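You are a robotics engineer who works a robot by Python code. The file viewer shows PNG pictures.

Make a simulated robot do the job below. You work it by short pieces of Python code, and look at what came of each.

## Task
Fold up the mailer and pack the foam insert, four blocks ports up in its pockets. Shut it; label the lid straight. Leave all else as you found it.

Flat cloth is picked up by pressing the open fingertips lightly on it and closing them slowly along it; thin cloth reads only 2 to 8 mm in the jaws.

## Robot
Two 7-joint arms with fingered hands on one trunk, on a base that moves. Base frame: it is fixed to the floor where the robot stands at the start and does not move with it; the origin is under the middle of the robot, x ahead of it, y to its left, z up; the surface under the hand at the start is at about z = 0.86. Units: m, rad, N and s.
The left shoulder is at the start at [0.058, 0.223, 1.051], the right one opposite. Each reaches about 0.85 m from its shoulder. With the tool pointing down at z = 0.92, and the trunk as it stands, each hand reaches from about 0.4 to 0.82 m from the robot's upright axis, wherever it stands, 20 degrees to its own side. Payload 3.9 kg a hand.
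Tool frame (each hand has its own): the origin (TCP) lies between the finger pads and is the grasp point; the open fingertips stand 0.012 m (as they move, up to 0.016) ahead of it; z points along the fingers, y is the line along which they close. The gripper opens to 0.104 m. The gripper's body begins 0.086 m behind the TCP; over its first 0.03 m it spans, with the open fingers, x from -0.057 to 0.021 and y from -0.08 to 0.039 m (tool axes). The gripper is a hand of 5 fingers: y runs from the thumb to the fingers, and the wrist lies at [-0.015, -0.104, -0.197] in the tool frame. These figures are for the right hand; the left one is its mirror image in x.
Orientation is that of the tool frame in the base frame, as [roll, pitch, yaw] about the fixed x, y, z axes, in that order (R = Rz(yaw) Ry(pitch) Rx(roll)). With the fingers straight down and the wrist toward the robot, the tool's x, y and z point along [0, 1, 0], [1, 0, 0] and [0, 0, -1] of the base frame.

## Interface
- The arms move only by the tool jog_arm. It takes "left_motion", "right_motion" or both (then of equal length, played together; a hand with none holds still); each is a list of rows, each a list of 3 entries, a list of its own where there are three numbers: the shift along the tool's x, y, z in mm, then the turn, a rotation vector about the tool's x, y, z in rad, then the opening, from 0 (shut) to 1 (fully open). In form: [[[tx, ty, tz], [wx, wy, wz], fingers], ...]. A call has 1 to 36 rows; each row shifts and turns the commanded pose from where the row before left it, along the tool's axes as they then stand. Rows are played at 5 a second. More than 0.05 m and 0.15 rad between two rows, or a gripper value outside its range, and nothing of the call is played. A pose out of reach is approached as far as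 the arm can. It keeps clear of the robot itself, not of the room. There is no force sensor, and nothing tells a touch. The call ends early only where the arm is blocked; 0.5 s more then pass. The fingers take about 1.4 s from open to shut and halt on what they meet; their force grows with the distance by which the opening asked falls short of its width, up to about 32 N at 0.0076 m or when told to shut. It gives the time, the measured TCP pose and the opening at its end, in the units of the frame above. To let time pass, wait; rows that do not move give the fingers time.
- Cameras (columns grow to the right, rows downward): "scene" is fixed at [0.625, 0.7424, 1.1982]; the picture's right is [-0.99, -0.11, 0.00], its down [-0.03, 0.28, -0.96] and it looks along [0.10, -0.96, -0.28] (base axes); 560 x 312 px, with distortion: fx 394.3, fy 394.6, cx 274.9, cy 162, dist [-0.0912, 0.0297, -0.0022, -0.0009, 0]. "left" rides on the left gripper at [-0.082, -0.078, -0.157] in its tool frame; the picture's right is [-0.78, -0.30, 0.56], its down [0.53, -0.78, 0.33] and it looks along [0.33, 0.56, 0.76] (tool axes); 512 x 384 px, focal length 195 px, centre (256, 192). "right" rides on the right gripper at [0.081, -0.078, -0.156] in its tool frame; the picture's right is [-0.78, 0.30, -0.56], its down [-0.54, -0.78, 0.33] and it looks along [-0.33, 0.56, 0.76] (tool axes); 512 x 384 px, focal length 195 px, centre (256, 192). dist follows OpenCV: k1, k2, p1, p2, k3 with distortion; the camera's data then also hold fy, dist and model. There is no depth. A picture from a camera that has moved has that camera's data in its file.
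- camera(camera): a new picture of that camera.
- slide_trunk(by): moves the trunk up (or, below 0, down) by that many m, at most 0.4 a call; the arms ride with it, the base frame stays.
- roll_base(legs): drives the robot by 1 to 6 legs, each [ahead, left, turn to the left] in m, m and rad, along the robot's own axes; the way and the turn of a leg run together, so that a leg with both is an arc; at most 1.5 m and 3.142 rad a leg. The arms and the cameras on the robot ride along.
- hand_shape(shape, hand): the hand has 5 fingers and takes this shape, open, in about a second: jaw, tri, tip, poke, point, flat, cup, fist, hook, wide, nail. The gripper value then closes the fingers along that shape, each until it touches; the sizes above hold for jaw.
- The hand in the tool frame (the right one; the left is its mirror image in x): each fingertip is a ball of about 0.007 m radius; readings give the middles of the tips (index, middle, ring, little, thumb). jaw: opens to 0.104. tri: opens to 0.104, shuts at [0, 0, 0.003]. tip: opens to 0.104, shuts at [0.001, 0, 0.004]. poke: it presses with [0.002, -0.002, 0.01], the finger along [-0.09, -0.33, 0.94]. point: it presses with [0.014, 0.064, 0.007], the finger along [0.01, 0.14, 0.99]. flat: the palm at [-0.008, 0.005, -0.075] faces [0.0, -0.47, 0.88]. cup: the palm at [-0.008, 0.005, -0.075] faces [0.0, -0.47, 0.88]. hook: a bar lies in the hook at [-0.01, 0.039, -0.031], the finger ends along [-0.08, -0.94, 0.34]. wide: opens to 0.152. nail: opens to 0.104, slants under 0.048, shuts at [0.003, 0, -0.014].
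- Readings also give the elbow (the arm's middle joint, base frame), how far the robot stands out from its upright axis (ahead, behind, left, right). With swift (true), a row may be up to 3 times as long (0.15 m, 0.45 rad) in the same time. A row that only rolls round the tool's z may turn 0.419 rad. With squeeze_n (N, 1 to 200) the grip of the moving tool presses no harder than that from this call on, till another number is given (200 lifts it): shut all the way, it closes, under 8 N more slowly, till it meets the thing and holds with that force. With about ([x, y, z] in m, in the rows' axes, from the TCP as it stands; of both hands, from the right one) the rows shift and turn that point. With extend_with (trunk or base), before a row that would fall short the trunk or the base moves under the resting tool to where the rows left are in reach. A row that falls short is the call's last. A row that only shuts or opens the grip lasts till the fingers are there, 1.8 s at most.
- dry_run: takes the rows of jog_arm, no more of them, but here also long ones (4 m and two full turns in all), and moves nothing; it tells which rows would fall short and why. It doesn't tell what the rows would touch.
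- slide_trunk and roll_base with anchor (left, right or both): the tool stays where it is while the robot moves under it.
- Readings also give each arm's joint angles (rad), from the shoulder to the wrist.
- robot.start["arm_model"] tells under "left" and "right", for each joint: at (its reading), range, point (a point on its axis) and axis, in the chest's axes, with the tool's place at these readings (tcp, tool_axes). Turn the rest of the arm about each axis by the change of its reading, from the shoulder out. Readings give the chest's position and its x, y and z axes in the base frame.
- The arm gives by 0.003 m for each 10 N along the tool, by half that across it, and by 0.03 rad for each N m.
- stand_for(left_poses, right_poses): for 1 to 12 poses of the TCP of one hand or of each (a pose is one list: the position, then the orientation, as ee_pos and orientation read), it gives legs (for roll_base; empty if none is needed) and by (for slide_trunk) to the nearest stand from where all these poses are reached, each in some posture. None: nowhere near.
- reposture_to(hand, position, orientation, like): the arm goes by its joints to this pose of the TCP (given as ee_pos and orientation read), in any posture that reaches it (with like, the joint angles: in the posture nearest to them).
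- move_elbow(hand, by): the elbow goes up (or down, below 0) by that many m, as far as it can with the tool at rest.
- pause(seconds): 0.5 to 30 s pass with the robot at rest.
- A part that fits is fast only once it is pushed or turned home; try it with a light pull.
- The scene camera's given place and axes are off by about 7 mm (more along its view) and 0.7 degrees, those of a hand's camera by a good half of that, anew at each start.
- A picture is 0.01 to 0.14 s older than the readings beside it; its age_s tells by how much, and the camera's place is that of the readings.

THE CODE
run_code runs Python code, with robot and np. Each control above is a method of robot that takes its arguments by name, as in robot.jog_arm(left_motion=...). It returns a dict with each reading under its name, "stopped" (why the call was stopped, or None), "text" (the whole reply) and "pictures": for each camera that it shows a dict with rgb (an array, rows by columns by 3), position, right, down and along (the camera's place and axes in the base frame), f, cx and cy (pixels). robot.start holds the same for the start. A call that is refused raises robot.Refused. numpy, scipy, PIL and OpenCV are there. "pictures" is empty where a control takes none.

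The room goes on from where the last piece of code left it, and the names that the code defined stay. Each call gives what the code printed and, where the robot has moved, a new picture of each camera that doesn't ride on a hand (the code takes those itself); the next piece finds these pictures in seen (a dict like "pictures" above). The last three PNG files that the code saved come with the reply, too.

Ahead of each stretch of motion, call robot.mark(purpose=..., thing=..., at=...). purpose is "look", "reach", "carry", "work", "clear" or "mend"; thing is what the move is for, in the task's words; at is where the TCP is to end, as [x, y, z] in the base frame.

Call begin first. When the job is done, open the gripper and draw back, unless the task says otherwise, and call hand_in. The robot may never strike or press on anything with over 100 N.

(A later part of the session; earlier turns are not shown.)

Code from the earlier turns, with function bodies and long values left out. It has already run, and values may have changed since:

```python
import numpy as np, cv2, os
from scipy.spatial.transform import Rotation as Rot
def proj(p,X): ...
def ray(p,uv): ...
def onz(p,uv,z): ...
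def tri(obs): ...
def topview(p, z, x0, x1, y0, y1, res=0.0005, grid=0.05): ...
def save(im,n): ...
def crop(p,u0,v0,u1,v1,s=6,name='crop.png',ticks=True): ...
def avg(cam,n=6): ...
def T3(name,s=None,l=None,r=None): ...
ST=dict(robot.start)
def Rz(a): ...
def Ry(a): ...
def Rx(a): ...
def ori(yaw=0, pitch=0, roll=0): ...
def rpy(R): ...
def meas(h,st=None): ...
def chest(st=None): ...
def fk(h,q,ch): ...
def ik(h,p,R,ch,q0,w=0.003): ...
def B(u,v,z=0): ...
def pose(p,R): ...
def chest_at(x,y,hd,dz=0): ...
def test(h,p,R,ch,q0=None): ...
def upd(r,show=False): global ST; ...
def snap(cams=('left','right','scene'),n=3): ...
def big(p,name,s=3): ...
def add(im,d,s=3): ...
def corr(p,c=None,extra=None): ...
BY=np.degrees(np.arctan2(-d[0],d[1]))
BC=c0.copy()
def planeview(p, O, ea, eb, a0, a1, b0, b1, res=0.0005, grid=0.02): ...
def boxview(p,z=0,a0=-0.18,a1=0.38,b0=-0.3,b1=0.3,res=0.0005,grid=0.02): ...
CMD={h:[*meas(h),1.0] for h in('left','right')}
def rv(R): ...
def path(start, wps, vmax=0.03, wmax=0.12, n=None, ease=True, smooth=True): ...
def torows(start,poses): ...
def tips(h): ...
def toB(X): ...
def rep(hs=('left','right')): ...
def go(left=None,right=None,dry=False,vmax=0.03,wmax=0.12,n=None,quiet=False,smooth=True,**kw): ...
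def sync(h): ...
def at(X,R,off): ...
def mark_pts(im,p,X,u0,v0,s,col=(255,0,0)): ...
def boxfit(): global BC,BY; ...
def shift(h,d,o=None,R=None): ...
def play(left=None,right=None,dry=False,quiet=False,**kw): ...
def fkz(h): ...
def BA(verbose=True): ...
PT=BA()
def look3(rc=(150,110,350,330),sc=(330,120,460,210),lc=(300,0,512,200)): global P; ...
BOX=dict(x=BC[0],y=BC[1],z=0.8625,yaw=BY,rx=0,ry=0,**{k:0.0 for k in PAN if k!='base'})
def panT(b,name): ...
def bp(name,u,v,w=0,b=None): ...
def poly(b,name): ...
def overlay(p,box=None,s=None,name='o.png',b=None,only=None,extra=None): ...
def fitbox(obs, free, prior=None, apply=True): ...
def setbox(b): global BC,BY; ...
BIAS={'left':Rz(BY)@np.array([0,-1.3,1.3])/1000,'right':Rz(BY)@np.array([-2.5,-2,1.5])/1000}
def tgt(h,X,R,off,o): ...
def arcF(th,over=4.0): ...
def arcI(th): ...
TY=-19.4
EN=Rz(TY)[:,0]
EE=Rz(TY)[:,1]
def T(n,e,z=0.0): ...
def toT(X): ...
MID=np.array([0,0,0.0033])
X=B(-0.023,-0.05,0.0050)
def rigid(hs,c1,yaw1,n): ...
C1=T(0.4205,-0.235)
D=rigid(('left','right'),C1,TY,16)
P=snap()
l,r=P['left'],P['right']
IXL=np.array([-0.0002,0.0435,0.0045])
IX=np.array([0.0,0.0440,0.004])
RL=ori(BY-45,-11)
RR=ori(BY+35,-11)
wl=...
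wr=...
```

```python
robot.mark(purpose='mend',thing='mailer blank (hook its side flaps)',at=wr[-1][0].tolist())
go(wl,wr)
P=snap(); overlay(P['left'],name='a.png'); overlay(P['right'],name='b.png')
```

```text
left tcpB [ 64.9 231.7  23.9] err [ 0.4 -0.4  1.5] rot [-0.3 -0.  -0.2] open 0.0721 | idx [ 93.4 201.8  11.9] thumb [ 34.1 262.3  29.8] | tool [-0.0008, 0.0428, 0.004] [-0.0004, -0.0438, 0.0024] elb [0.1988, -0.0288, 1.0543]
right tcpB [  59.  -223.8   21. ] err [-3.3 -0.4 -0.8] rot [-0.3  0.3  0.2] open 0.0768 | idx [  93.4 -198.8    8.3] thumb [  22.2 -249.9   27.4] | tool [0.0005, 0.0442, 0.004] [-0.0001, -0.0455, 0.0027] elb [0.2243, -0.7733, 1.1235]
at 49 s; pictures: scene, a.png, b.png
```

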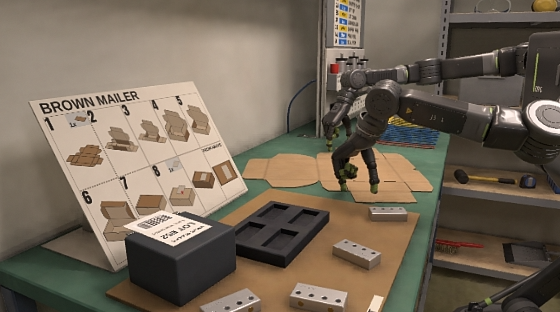

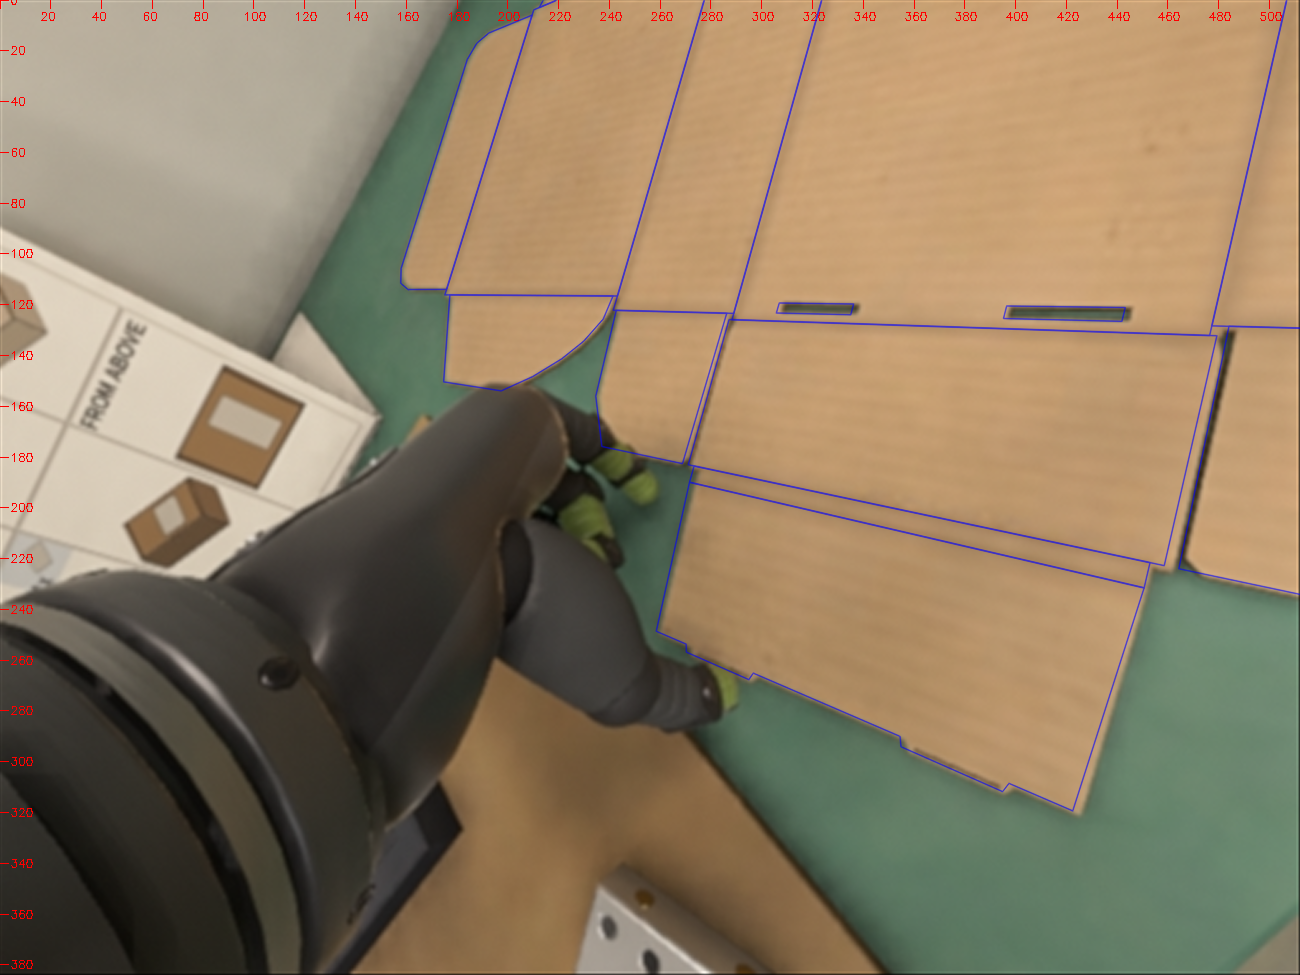

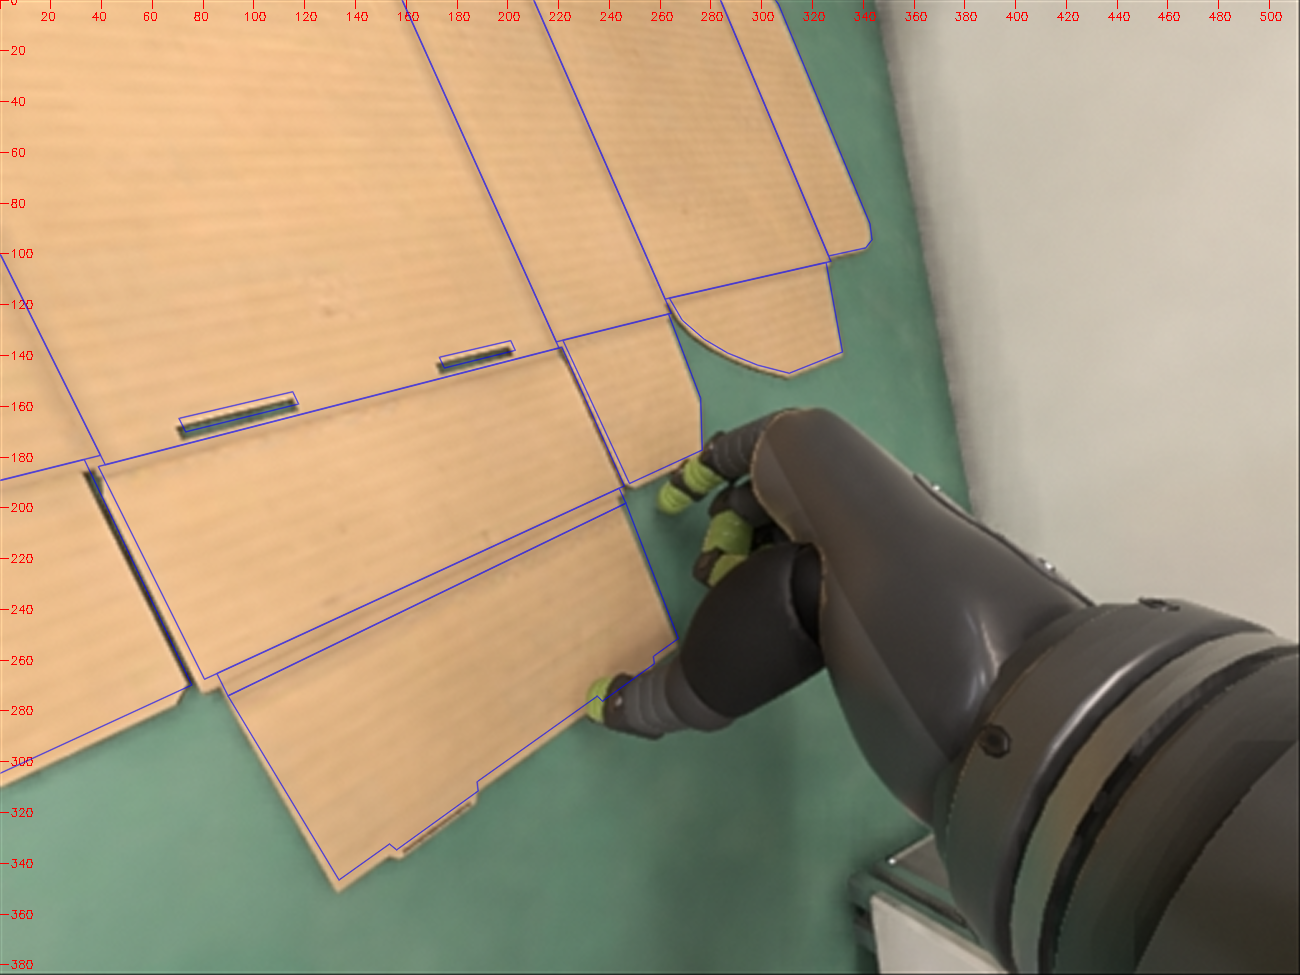

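```python
robot.mark(purpose='carry',thing='mailer blank to the bench edge',at=(C1+Rz(TY)@[0.045,-0.22,0.018]).tolist())
go([tgt('left',B(0.089,0.198,0.0046),RL,IXL,0.7),tgt('left',B(0.0795,0.1935,0.0044),RL,IXL,0.7)],
   [tgt('right',B(0.089,-0.198,0.0062),RR,IX,0.72),tgt('right',B(0.0795,-0.1950,0.0060),RR,IX,0.72)],n=5)
D=rigid(('left','right'),C1,TY,20)
D['right']=[(p-[0,0,0.0016*(i+1)/20],R,o) for i,(p,R,o) in enumerate(D['right'])]
r=play(**D,dry=True)
if 'every row' in r['text']:
    play(left=D['left'][:7],right=D['right'][:7])
    P=snap(); s=(7/20)**2*(3-2*7/20); b=dict(BOX); c=BC+(C1-BC)*s; b.update(x=c[0],y=c[1],yaw=BY+(TY-BY)*s)
    overlay(P['left'],name='a.png',b=b); overlay(P['right'],name='b.png',b=b)
```

```text
left tcpB [ 48.1 223.7  17.5] err [-1.9 -0.9  1.7] rot [-0.1 -0.1 -0.1] open 0.0721 | idx [ 76.7 193.8   5.5] thumb [ 17.2 254.2  23.4] | tool [-0.0008, 0.0428, 0.004] [-0.0004, -0.0438, 0.0024] elb [0.1871, -0.0248, 1.046]
right tcpB [  46.  -217.8   17.6] err [-1.7 -0.4  0.8] rot [-0.1 -0.   0. ] open 0.0767 | idx [  81.4 -192.6    5.4] thumb [   9.1 -243.9   23.7] | tool [0.0004, 0.045, 0.0037] [-0.0001, -0.0455, 0.0027] elb [0.2171, -0.7858, 1.1239]
20 rows: ['every row is in reach']
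left tcpB [ 28.9 226.7  16.7] err [-0.8 -1.8  0.9] rot [-0.4 -0.2  0.1] open 0.0718 | idx [ 54.9 195.    4.8] thumb [  1.3 260.3  22.4] | tool [0.0004, 0.0425, 0.0042] [-0.0004, -0.0438, 0.0024] elb [0.179, -0.0071, 1.0381]
right tcpB [ -22.4 -210.2   18.3] err [-1.6  0.1  2. ] rot [ 0.3 -0.3  0.1] open 0.076 | idx [  14.4 -189.     6.8] thumb [ -61.9 -232.1   24. ] | tool [0.0008, 0.0438, 0.0035] [-0.0001, -0.0455, 0.0027] elb [0.1776, -0.8341, 1.1245]
at 52 s; pictures: scene, a.png, b.png
```

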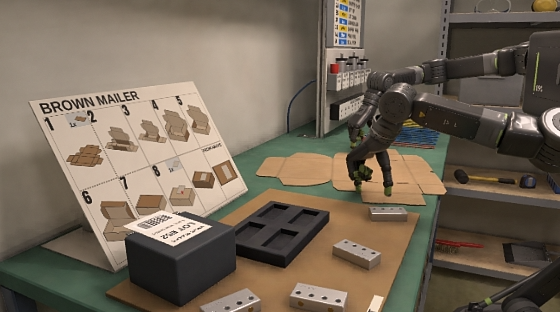

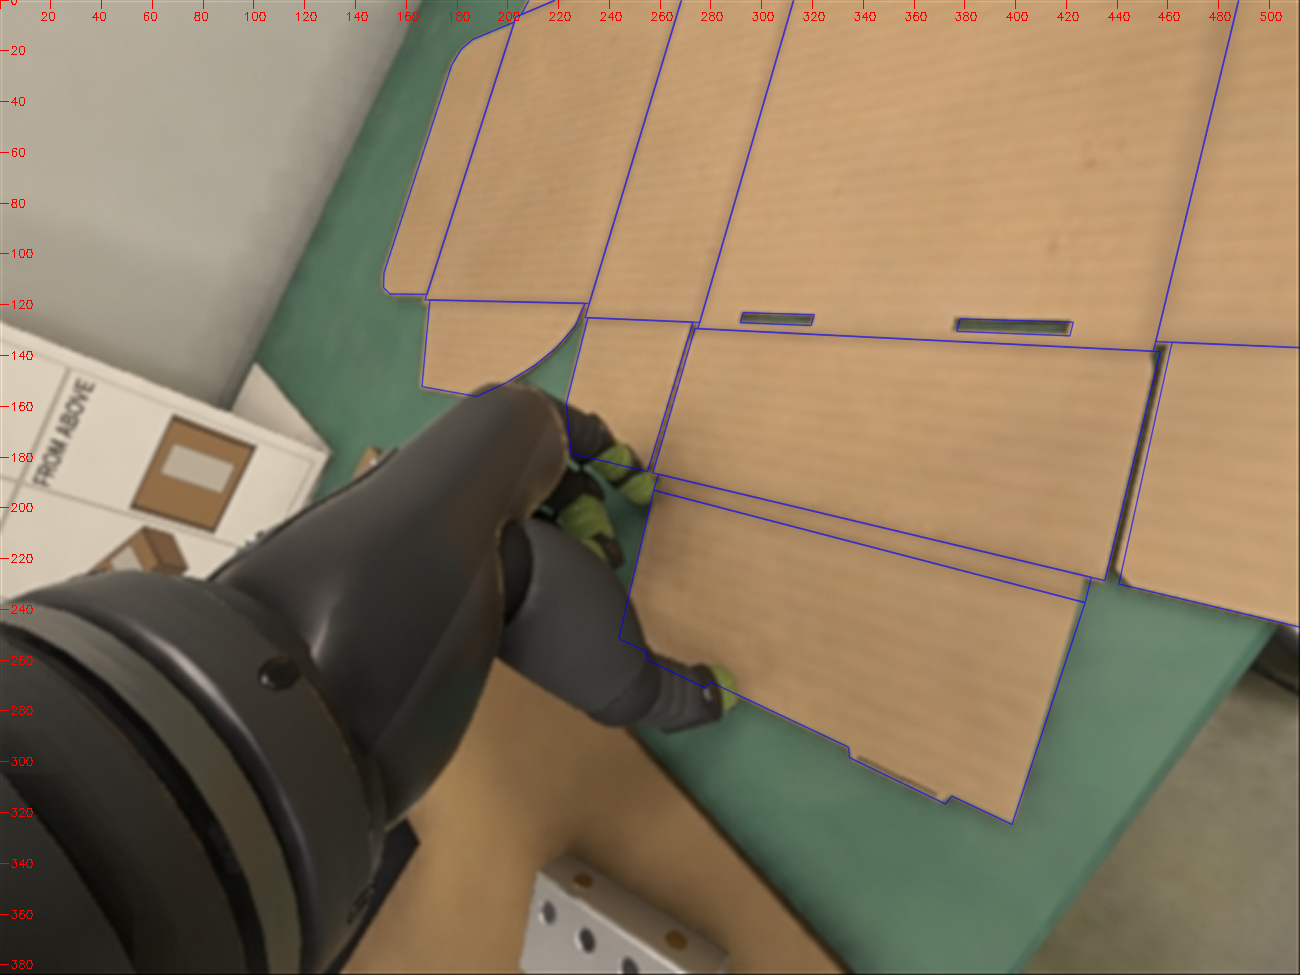

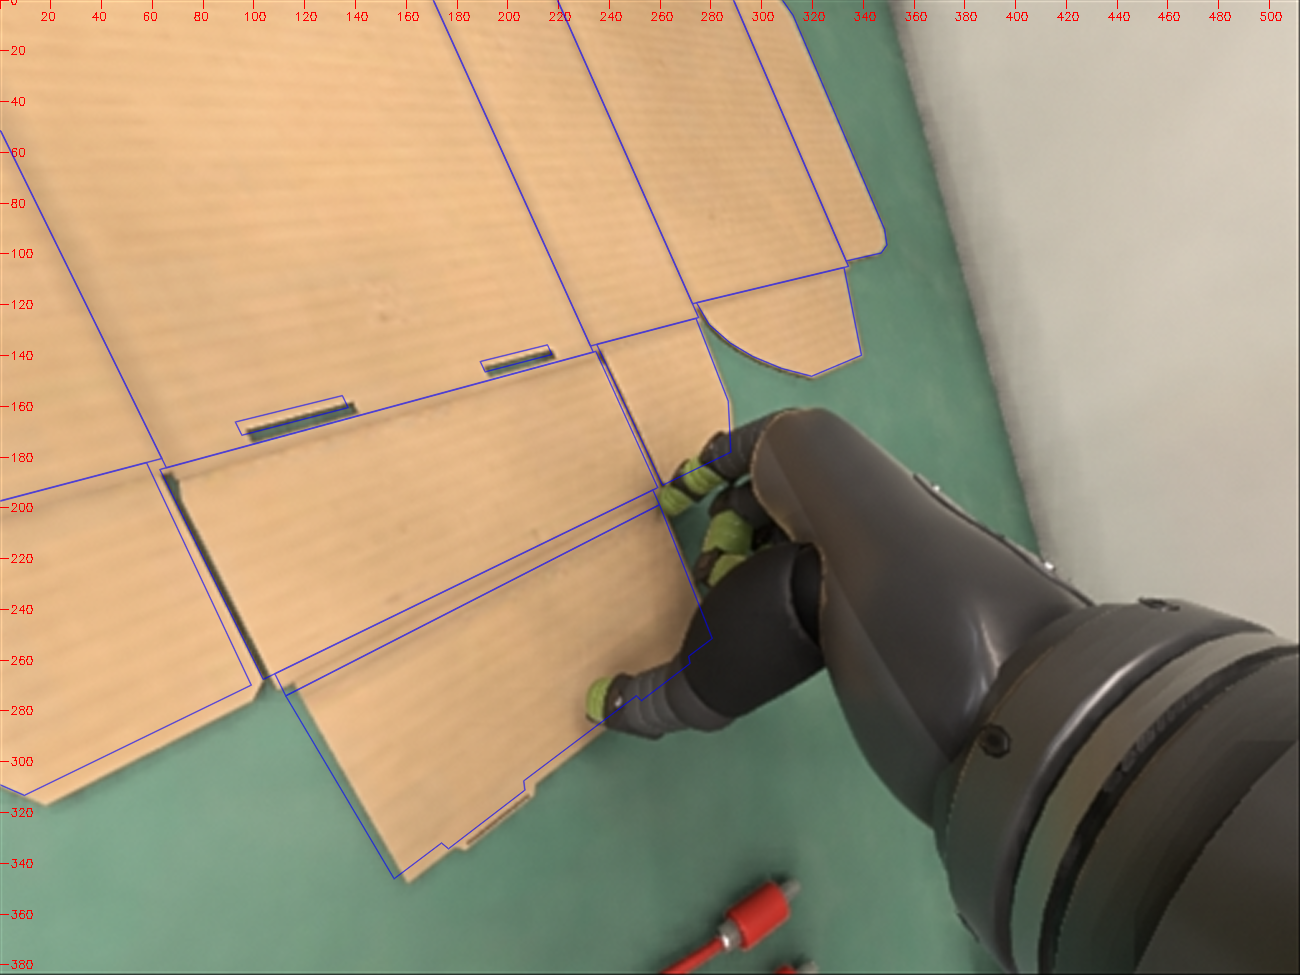

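```python
play(left=D['left'][7:],right=D['right'][7:],quiet=True)
setbox(dict(x=C1[0],y=C1[1],yaw=TY)); rep()
P=snap(); overlay(P['left'],name='a.png'); overlay(P['right'],name='b.png'); overlay(P['scene'],(280,90,560,260),name='c.png')
```

```text
left tcpB [ 50.1 223.3  17. ] err [ 0.5 -1.1  1.2] rot [-0.1 -0.1  0.1] open 0.0714 | idx [ 79.4 194.7   4.9] thumb [ 19.  253.7  22.9] | tool [0.0004, 0.0425, 0.0042] [-0.0004, -0.0438, 0.0024] elb [0.1507, 0.0156, 1.0326]
right tcpB [  45.8 -218.7   17. ] err [-1.  -2.2  1.8] rot [ 0.3 -0.5  0.2] open 0.0752 | idx [  80.  -193.6    5.6] thumb [   8.9 -244.8   22.6] | tool [0.0008, 0.0438, 0.0035] [-0.0001, -0.0455, 0.0027] elb [0.1114, -0.8943, 1.1228]
at 55 s; pictures: scene, a.png, b.png, c.png
```

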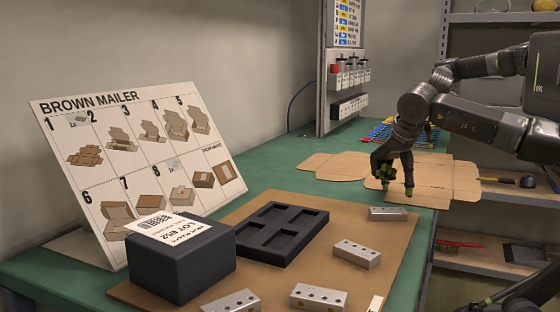

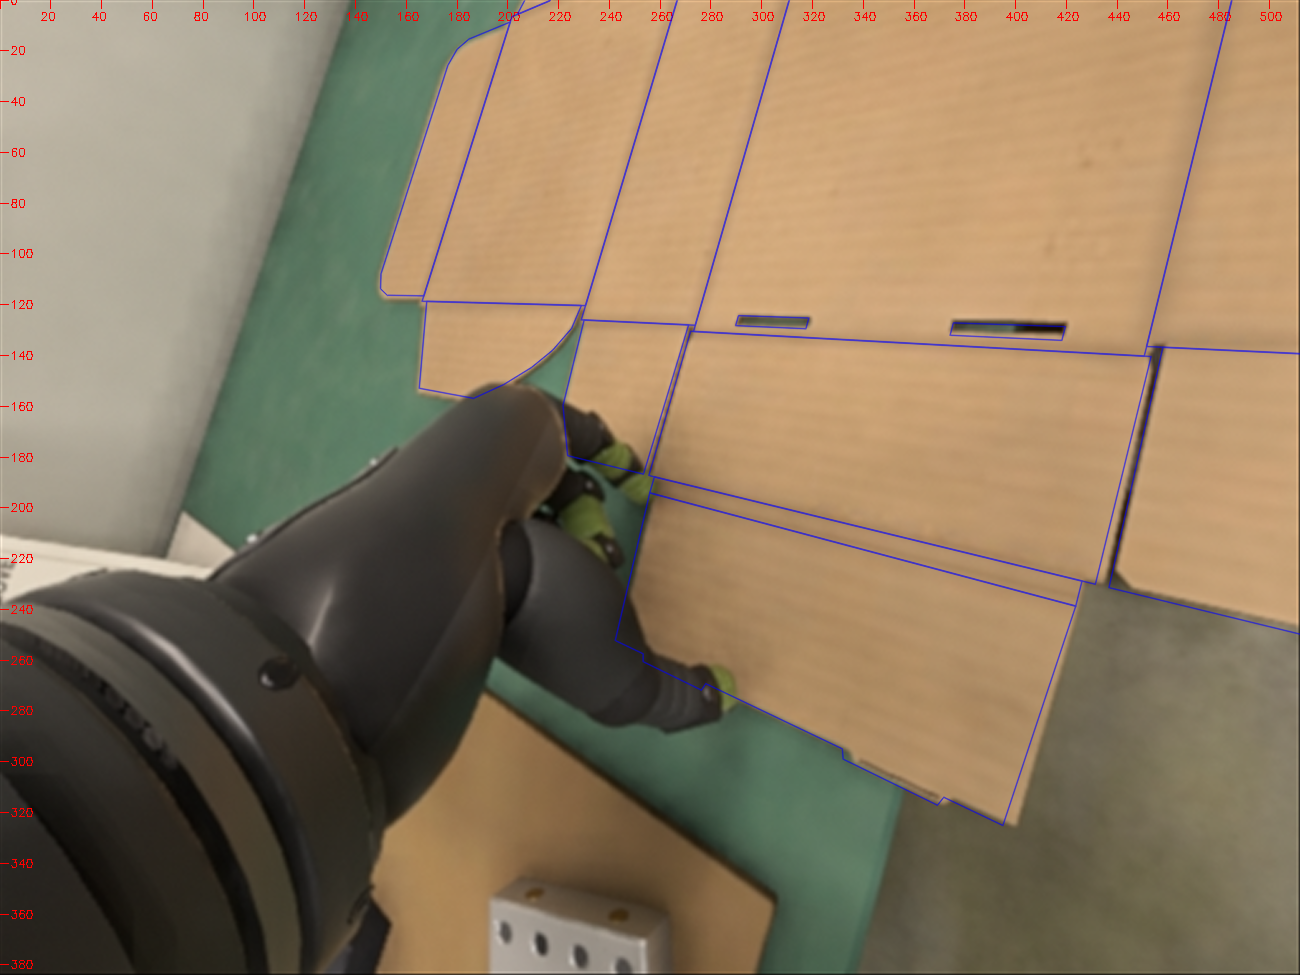

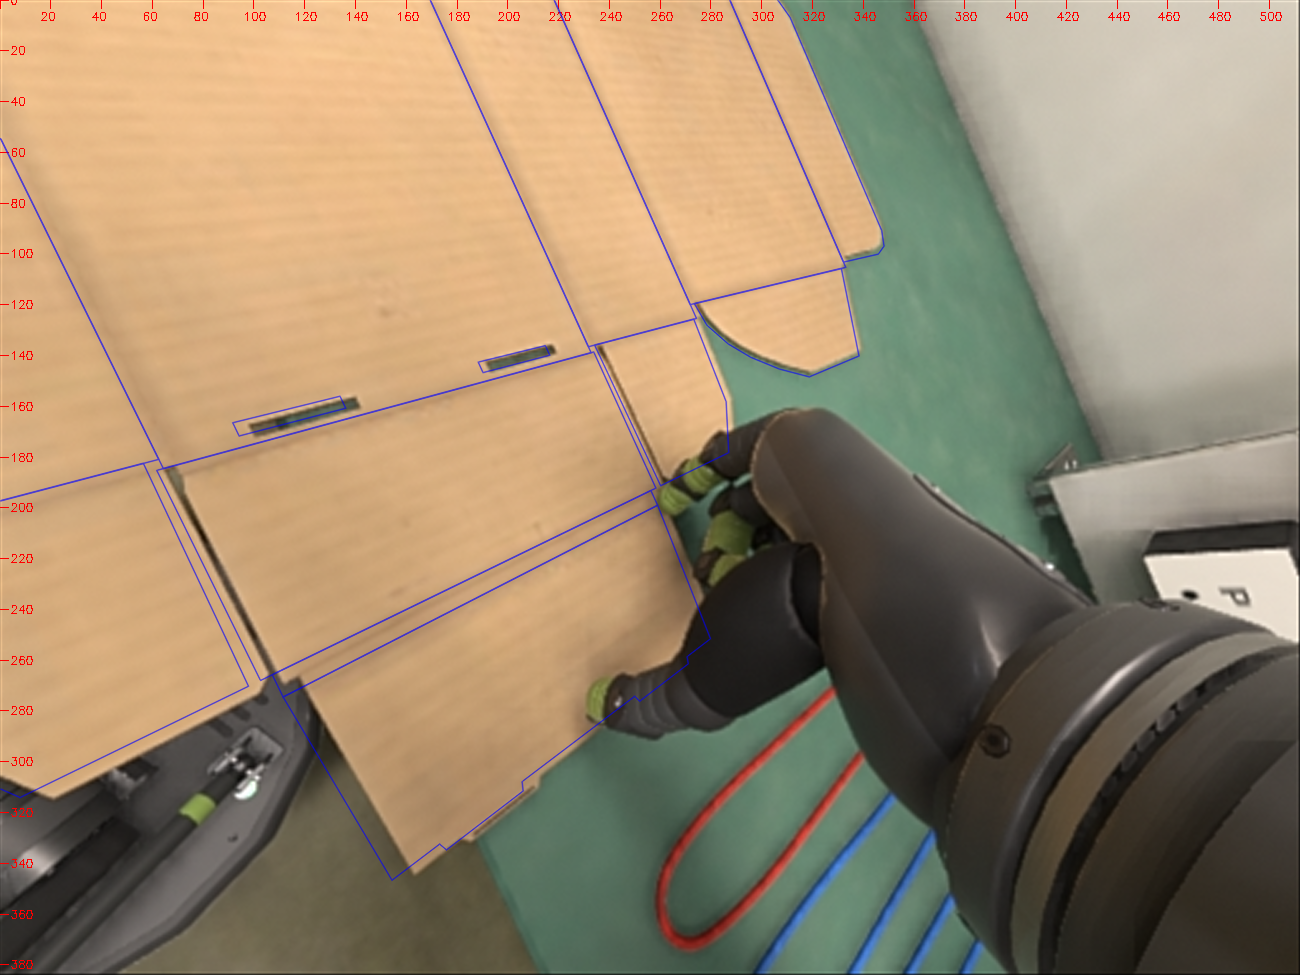

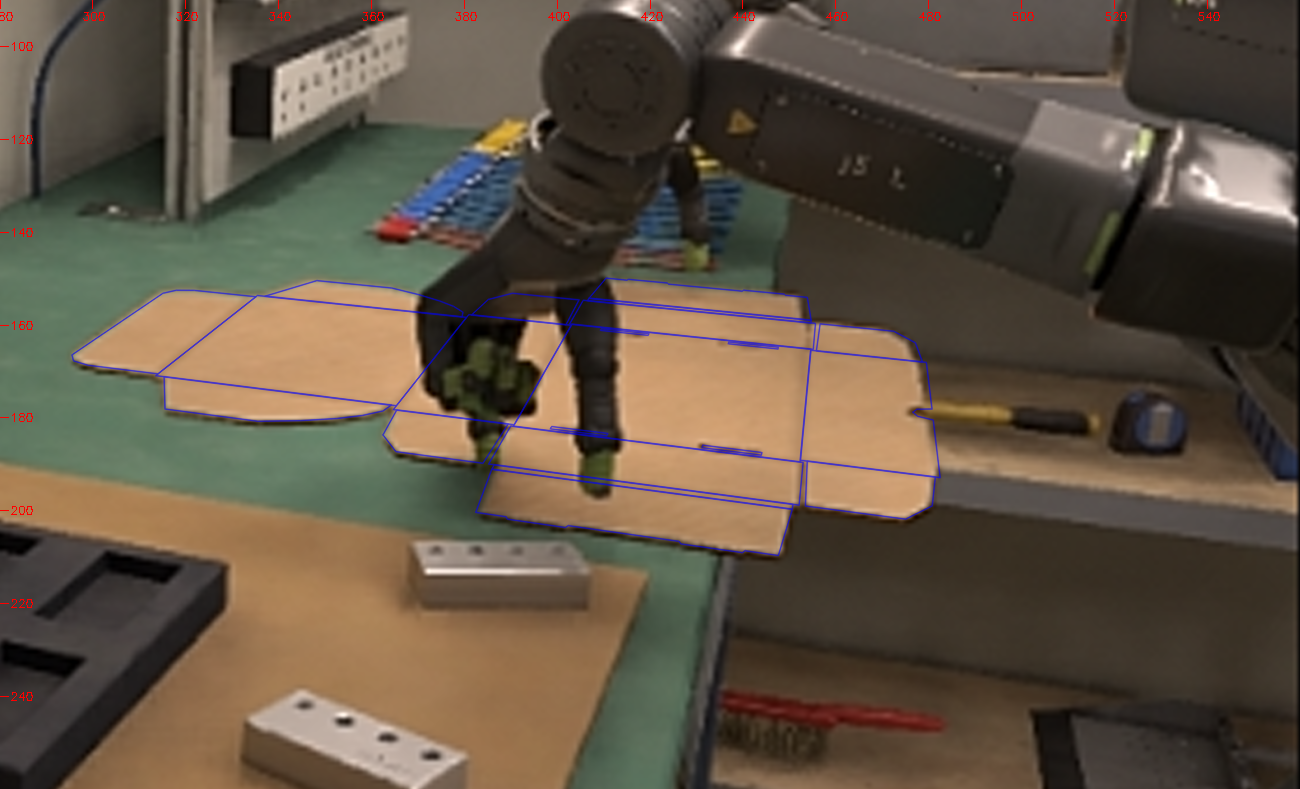

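```python
robot.mark(purpose='clear',thing='mailer blank',at=(CMD['right'][0]+[0,0,0.06]).tolist())
go(shift('left',[6,8,60]),shift('right',[6,-4,60]),quiet=True)
def basepose(): return np.array(ST['robot x, y, heading'])
def drive(X,hd,anchor=None):
    b=basepose(); th=np.radians(hd)-b[2]; d=Rz(-np.degrees(b[2]+th/2))@np.r_[X[0]-b[0],X[1]-b[1],0]
    d=d/(np.sinc(th/2/np.pi))
    kw=dict(anchor=anchor) if anchor else {}
    r=upd(robot.roll_base(legs=[[float(d[0]),float(d[1]),float(th)]],**kw))
    b=basepose(); print('base n,e,hd',toT(np.r_[b[:2],0])[:2].round(4),np.degrees(b[2]).round(1),[l for l in r['text'].split('\n') if not l.startswith(('time','left_','right_','trunk','robot x','stands','chest')) and 'joints allow a turn' not in l])
    for h in CMD: sync(h); BIAS[h]=np.zeros(3)
    return r
robot.mark(purpose='reach',thing='mailer back wall',at=B(-0.023,-0.02,0.03).tolist())
drive(T(0.02,-0.235),TY)
upd(robot.hand_shape(shape='flat',hand='left')); print(ST['left_fingertips'],ST['left_opening'])
rep()
P=snap(); overlay(P['left'],name='a.png'); overlay(P['right'],name='b.png'); overlay(P['scene'],(280,60,560,230),name='c.png')
```

```text
base n,e,hd [ 0.0252 -0.2352] -19.3 []
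[[-0.0108, 0.0929, -0.0201], [0.0096, 0.1003, -0.014], [0.034, 0.0881, -0.0143], [0.0561, 0.0692, -0.0291], [-0.046, 0.0538, -0.0467]] 0.0961
left tcpB [134.3 241.7  76.8] err [-0.1 -0.7  0. ] rot [-0.   0.  -0.1] open 0.0961 | idx [166.  151.4  78.8] thumb [119.9 166.  112.4] | tool [-0.0108, 0.0929, -0.0201] [-0.046, 0.0538, -0.0467] elb [0.3219, 0.083, 1.0593]
right tcpB [ -18.2 -187.2   77.4] err [ 1.2 -2.6  0.1] rot [0. 0. 0.] open 0.076 | idx [  22.2 -174.5   65.7] thumb [ -61.6 -199.9   83.4] | tool [0.0008, 0.0438, 0.0035] [-0.0001, -0.0455, 0.0027] elb [-0.0341, -0.7651, 1.1496]
at 60 s; pictures: scene, a.png, b.png, c.png
```

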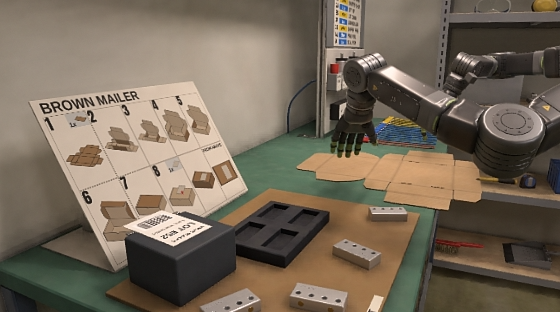

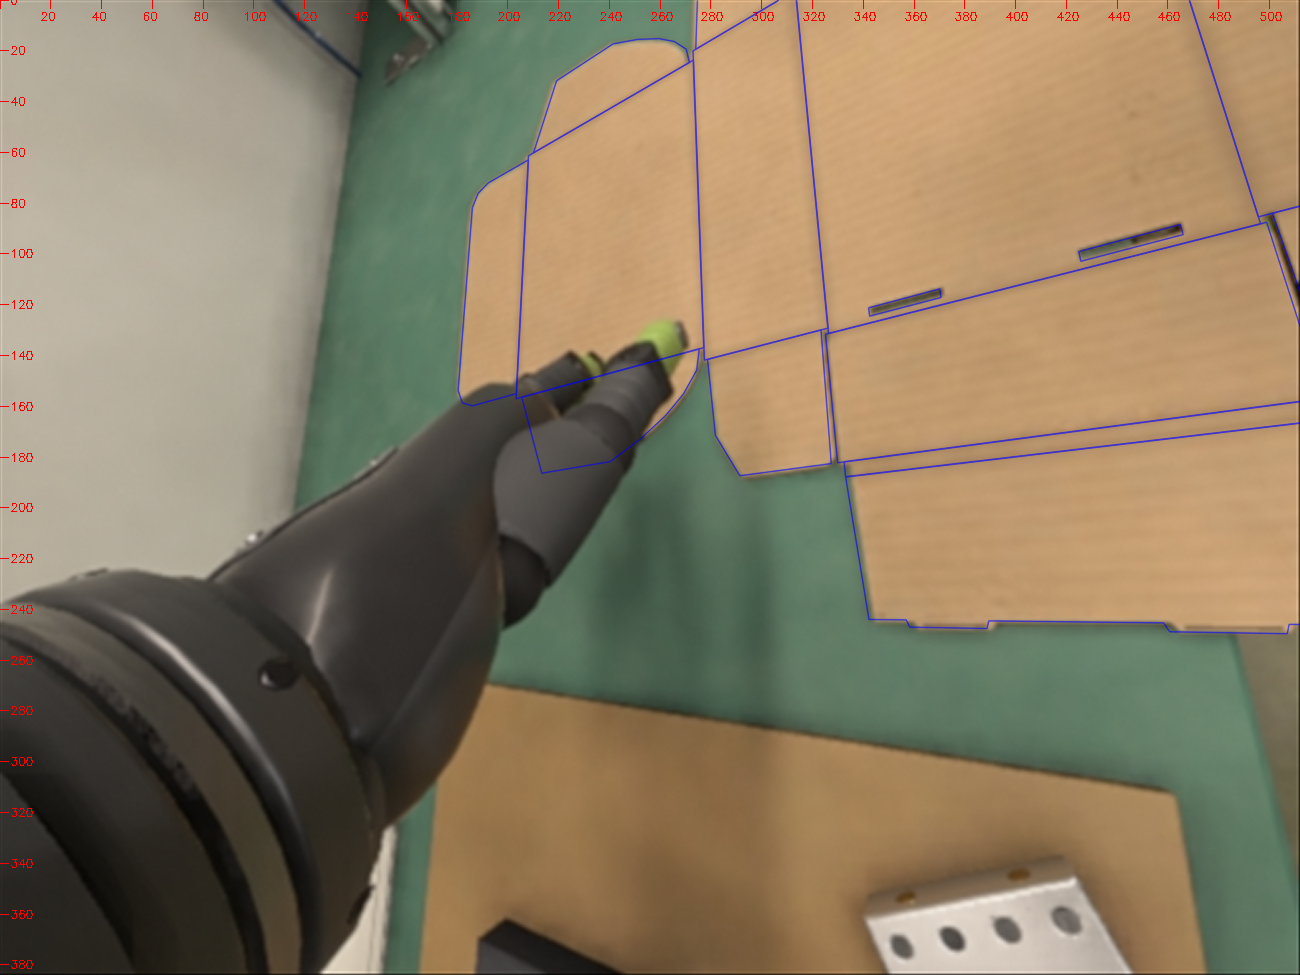

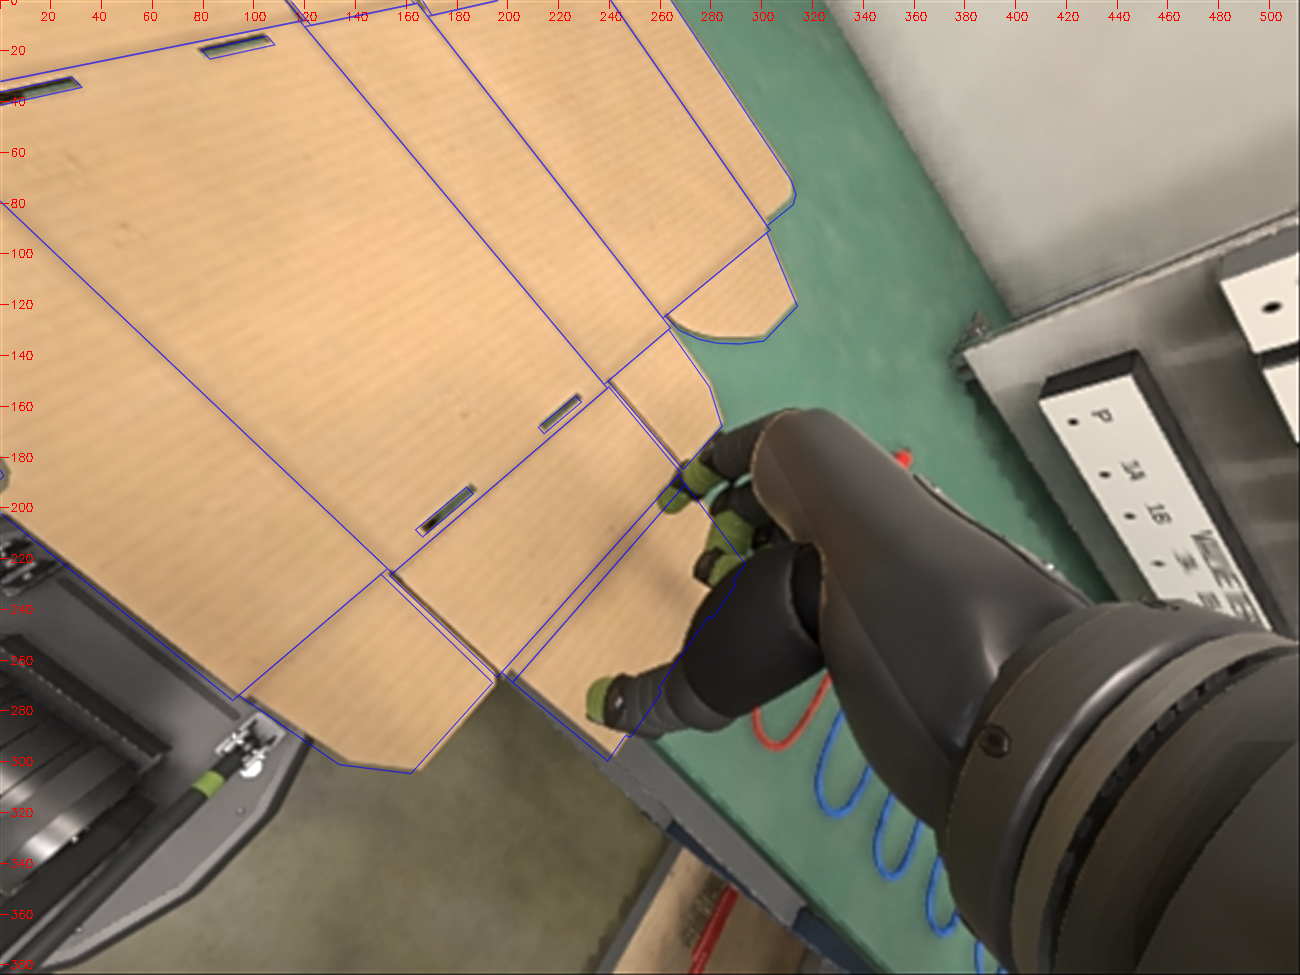

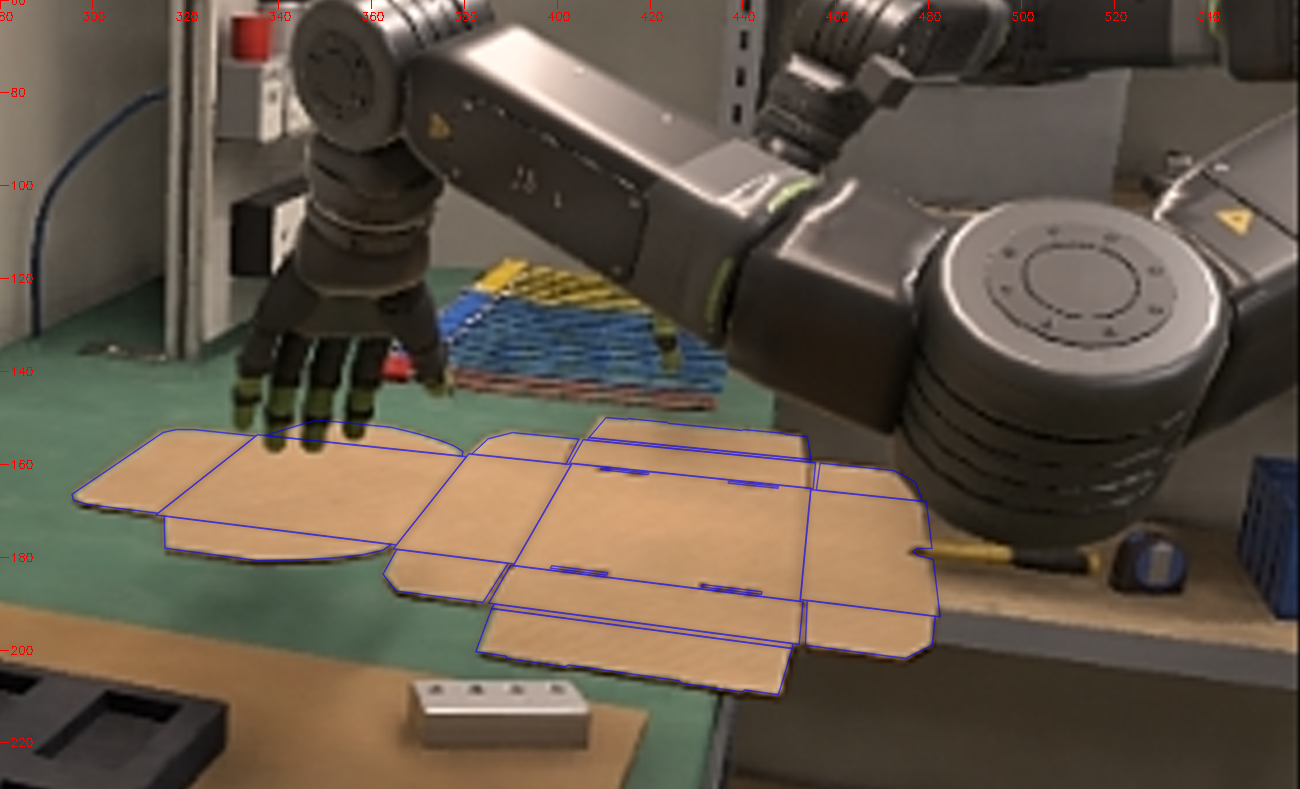

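```python
setbox(dict(x=BOX['x']+0.001*EN[0],y=BOX['y']+0.001*EN[1],yaw=TY+0.3))
FT=np.array([-0.046,0.0538,-0.0467]); TH=np.array([-0.0001,-0.0452,0.0028])
RL=ori(BY-85,21); RR=ori(BY+18,0.6)
CMD['left'][2]=1.0
def rotabout(w,O,ax,deg):
    Q=Rot.from_rotvec(np.array(ax)*np.radians(deg)).as_matrix(); return (O+Q@(w[0]-O),Q@w[1],w[2])
wl=[tgt('left',B(0.137,0.235,0.085),ori(BY-80,12),FT,1.0),tgt('left',B(0.135,0.255,0.024),RL,FT,1.0)]
W0=tgt('right',B(-0.069,-0.045,0.0078),RR,TH,0.72)
wr=[tgt('right',B(-0.069,-0.06,0.04),RR,TH,0.72),tgt('right',B(-0.069,-0.045,0.012),RR,TH,0.72)]
EV=Rz(BY)[:,1]; PIV=B(-0.0425,0,-0.0025)
go(wl+[tgt('left',B(0.135,0.095,0.022),RL,FT,1.0),tgt('left',B(0.063,0.095,0.059),RL,FT,1.0)],wr+[W0,rotabout(W0,PIV,-EV,20)],dry=True)
for w in wl[1:]+[tgt('left',B(0.135,0.095,0.022),RL,FT,1.0)]:
    q,ep,er=ik('left',w[0],w[1],chest(),np.array(ST['left_joint angles'])); pts=fk('left',q,chest())[2]
    print(q.round(2),ep,'elbow',toT(pts[3]).round(3),'wrist',toT(pts[5]).round(3),'tips',(toB(w[0]+np.array(ST['left_fingertips'])@w[1].T)*1000).round(0).tolist())
print('foam',toT(PT['fNR']),toT(PT['fFR']),'blockB',toT(PT['B1']),toT(PT['B4']))
```

```text
18 rows: ['left hand would fall short: row 8 (row 8: the arm is stretched; short by 0.006 m and 0.017 rad; another posture of the arm reaches the last pose; with extend_with the robot looks for a place from which the rows are in reach)']
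[ 1.18  0.42 -0.49  0.16  1.6  -1.63 -1.94] 0.003832031753228023 elbow [0.325 0.112 0.206] wrist [0.59  0.224 0.111] tips [[174.0, 212.0, 13.0], [195.0, 205.0, 10.0], [218.0, 219.0, 6.0], [239.0, 243.0, 13.0], [135.0, 255.0, 24.0]]
[ 0.93  0.33 -0.53  0.77  1.62 -1.39 -1.5 ] 0.00010572908728554444 elbow [0.296 0.084 0.133] wrist [0.598 0.067 0.106] tips [[174.0, 52.0, 11.0], [195.0, 45.0, 8.0], [218.0, 59.0, 4.0], [239.0, 83.0, 11.0], [135.0, 95.0, 22.0]]
foam [0.56597766 0.19853052 0.02696912] [0.69558284 0.19335478 0.02601205] blockB [0.4899142  0.13810234 0.02296254] [0.43920533 0.11664735 0.02317684]
at 60 s; pictures: scene
```

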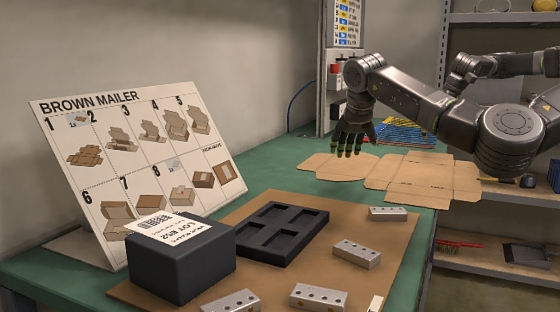

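```python
RL=ori(BY-77,21)
wl=[tgt('left',B(0.130,0.228,0.085),ori(BY-74,10),FT,1.0),tgt('left',B(0.131,0.232,0.031),RL,FT,1.0)]
r=go(wl,wr,dry=True)
if 'every row' in r['text']:
    robot.mark(purpose='reach',thing='mailer back wall',at=wl[-1][0].tolist())
    go(wl,wr)
    P=snap(); overlay(P['left'],name='a.png'); overlay(P['right'],name='b.png'); overlay(P['scene'],(280,60,560,230),name='c.png')
    print((toB(tips('left'))*1000).round(0))
```

```text
8 rows: ['every row is in reach']
left tcpB [168.  272.7 -31.8] err [-0.3 -2.2  0.1] rot [-0.3 -0.2 -0.2] open 0.0 | idx [173.9 191.6  26.1] thumb [137.1 229.6  32.1] | tool [-0.012, 0.096, -0.0248] [-0.0394, 0.0561, -0.0469] elb [0.3022, 0.0586, 1.007]
right tcpB [-24.3 -32.2  14.7] err [ 1.7 -1.2 -0.6] rot [ 0.1  0.1 -0.1] open 0.076 | idx [ 17.1 -18.   11.6] thumb [-67.6 -46.2  11.6] | tool [0.0008, 0.0438, 0.0035] [-0.0001, -0.0455, 0.0027] elb [0.0877, -0.6915, 1.0839]
[[174. 192.  26.]
 [199. 186.  25.]
 [219. 201.  26.]
 [233. 231.  25.]
 [137. 230.  32.]]
at 63 s; pictures: scene, a.png, b.png, c.png
```

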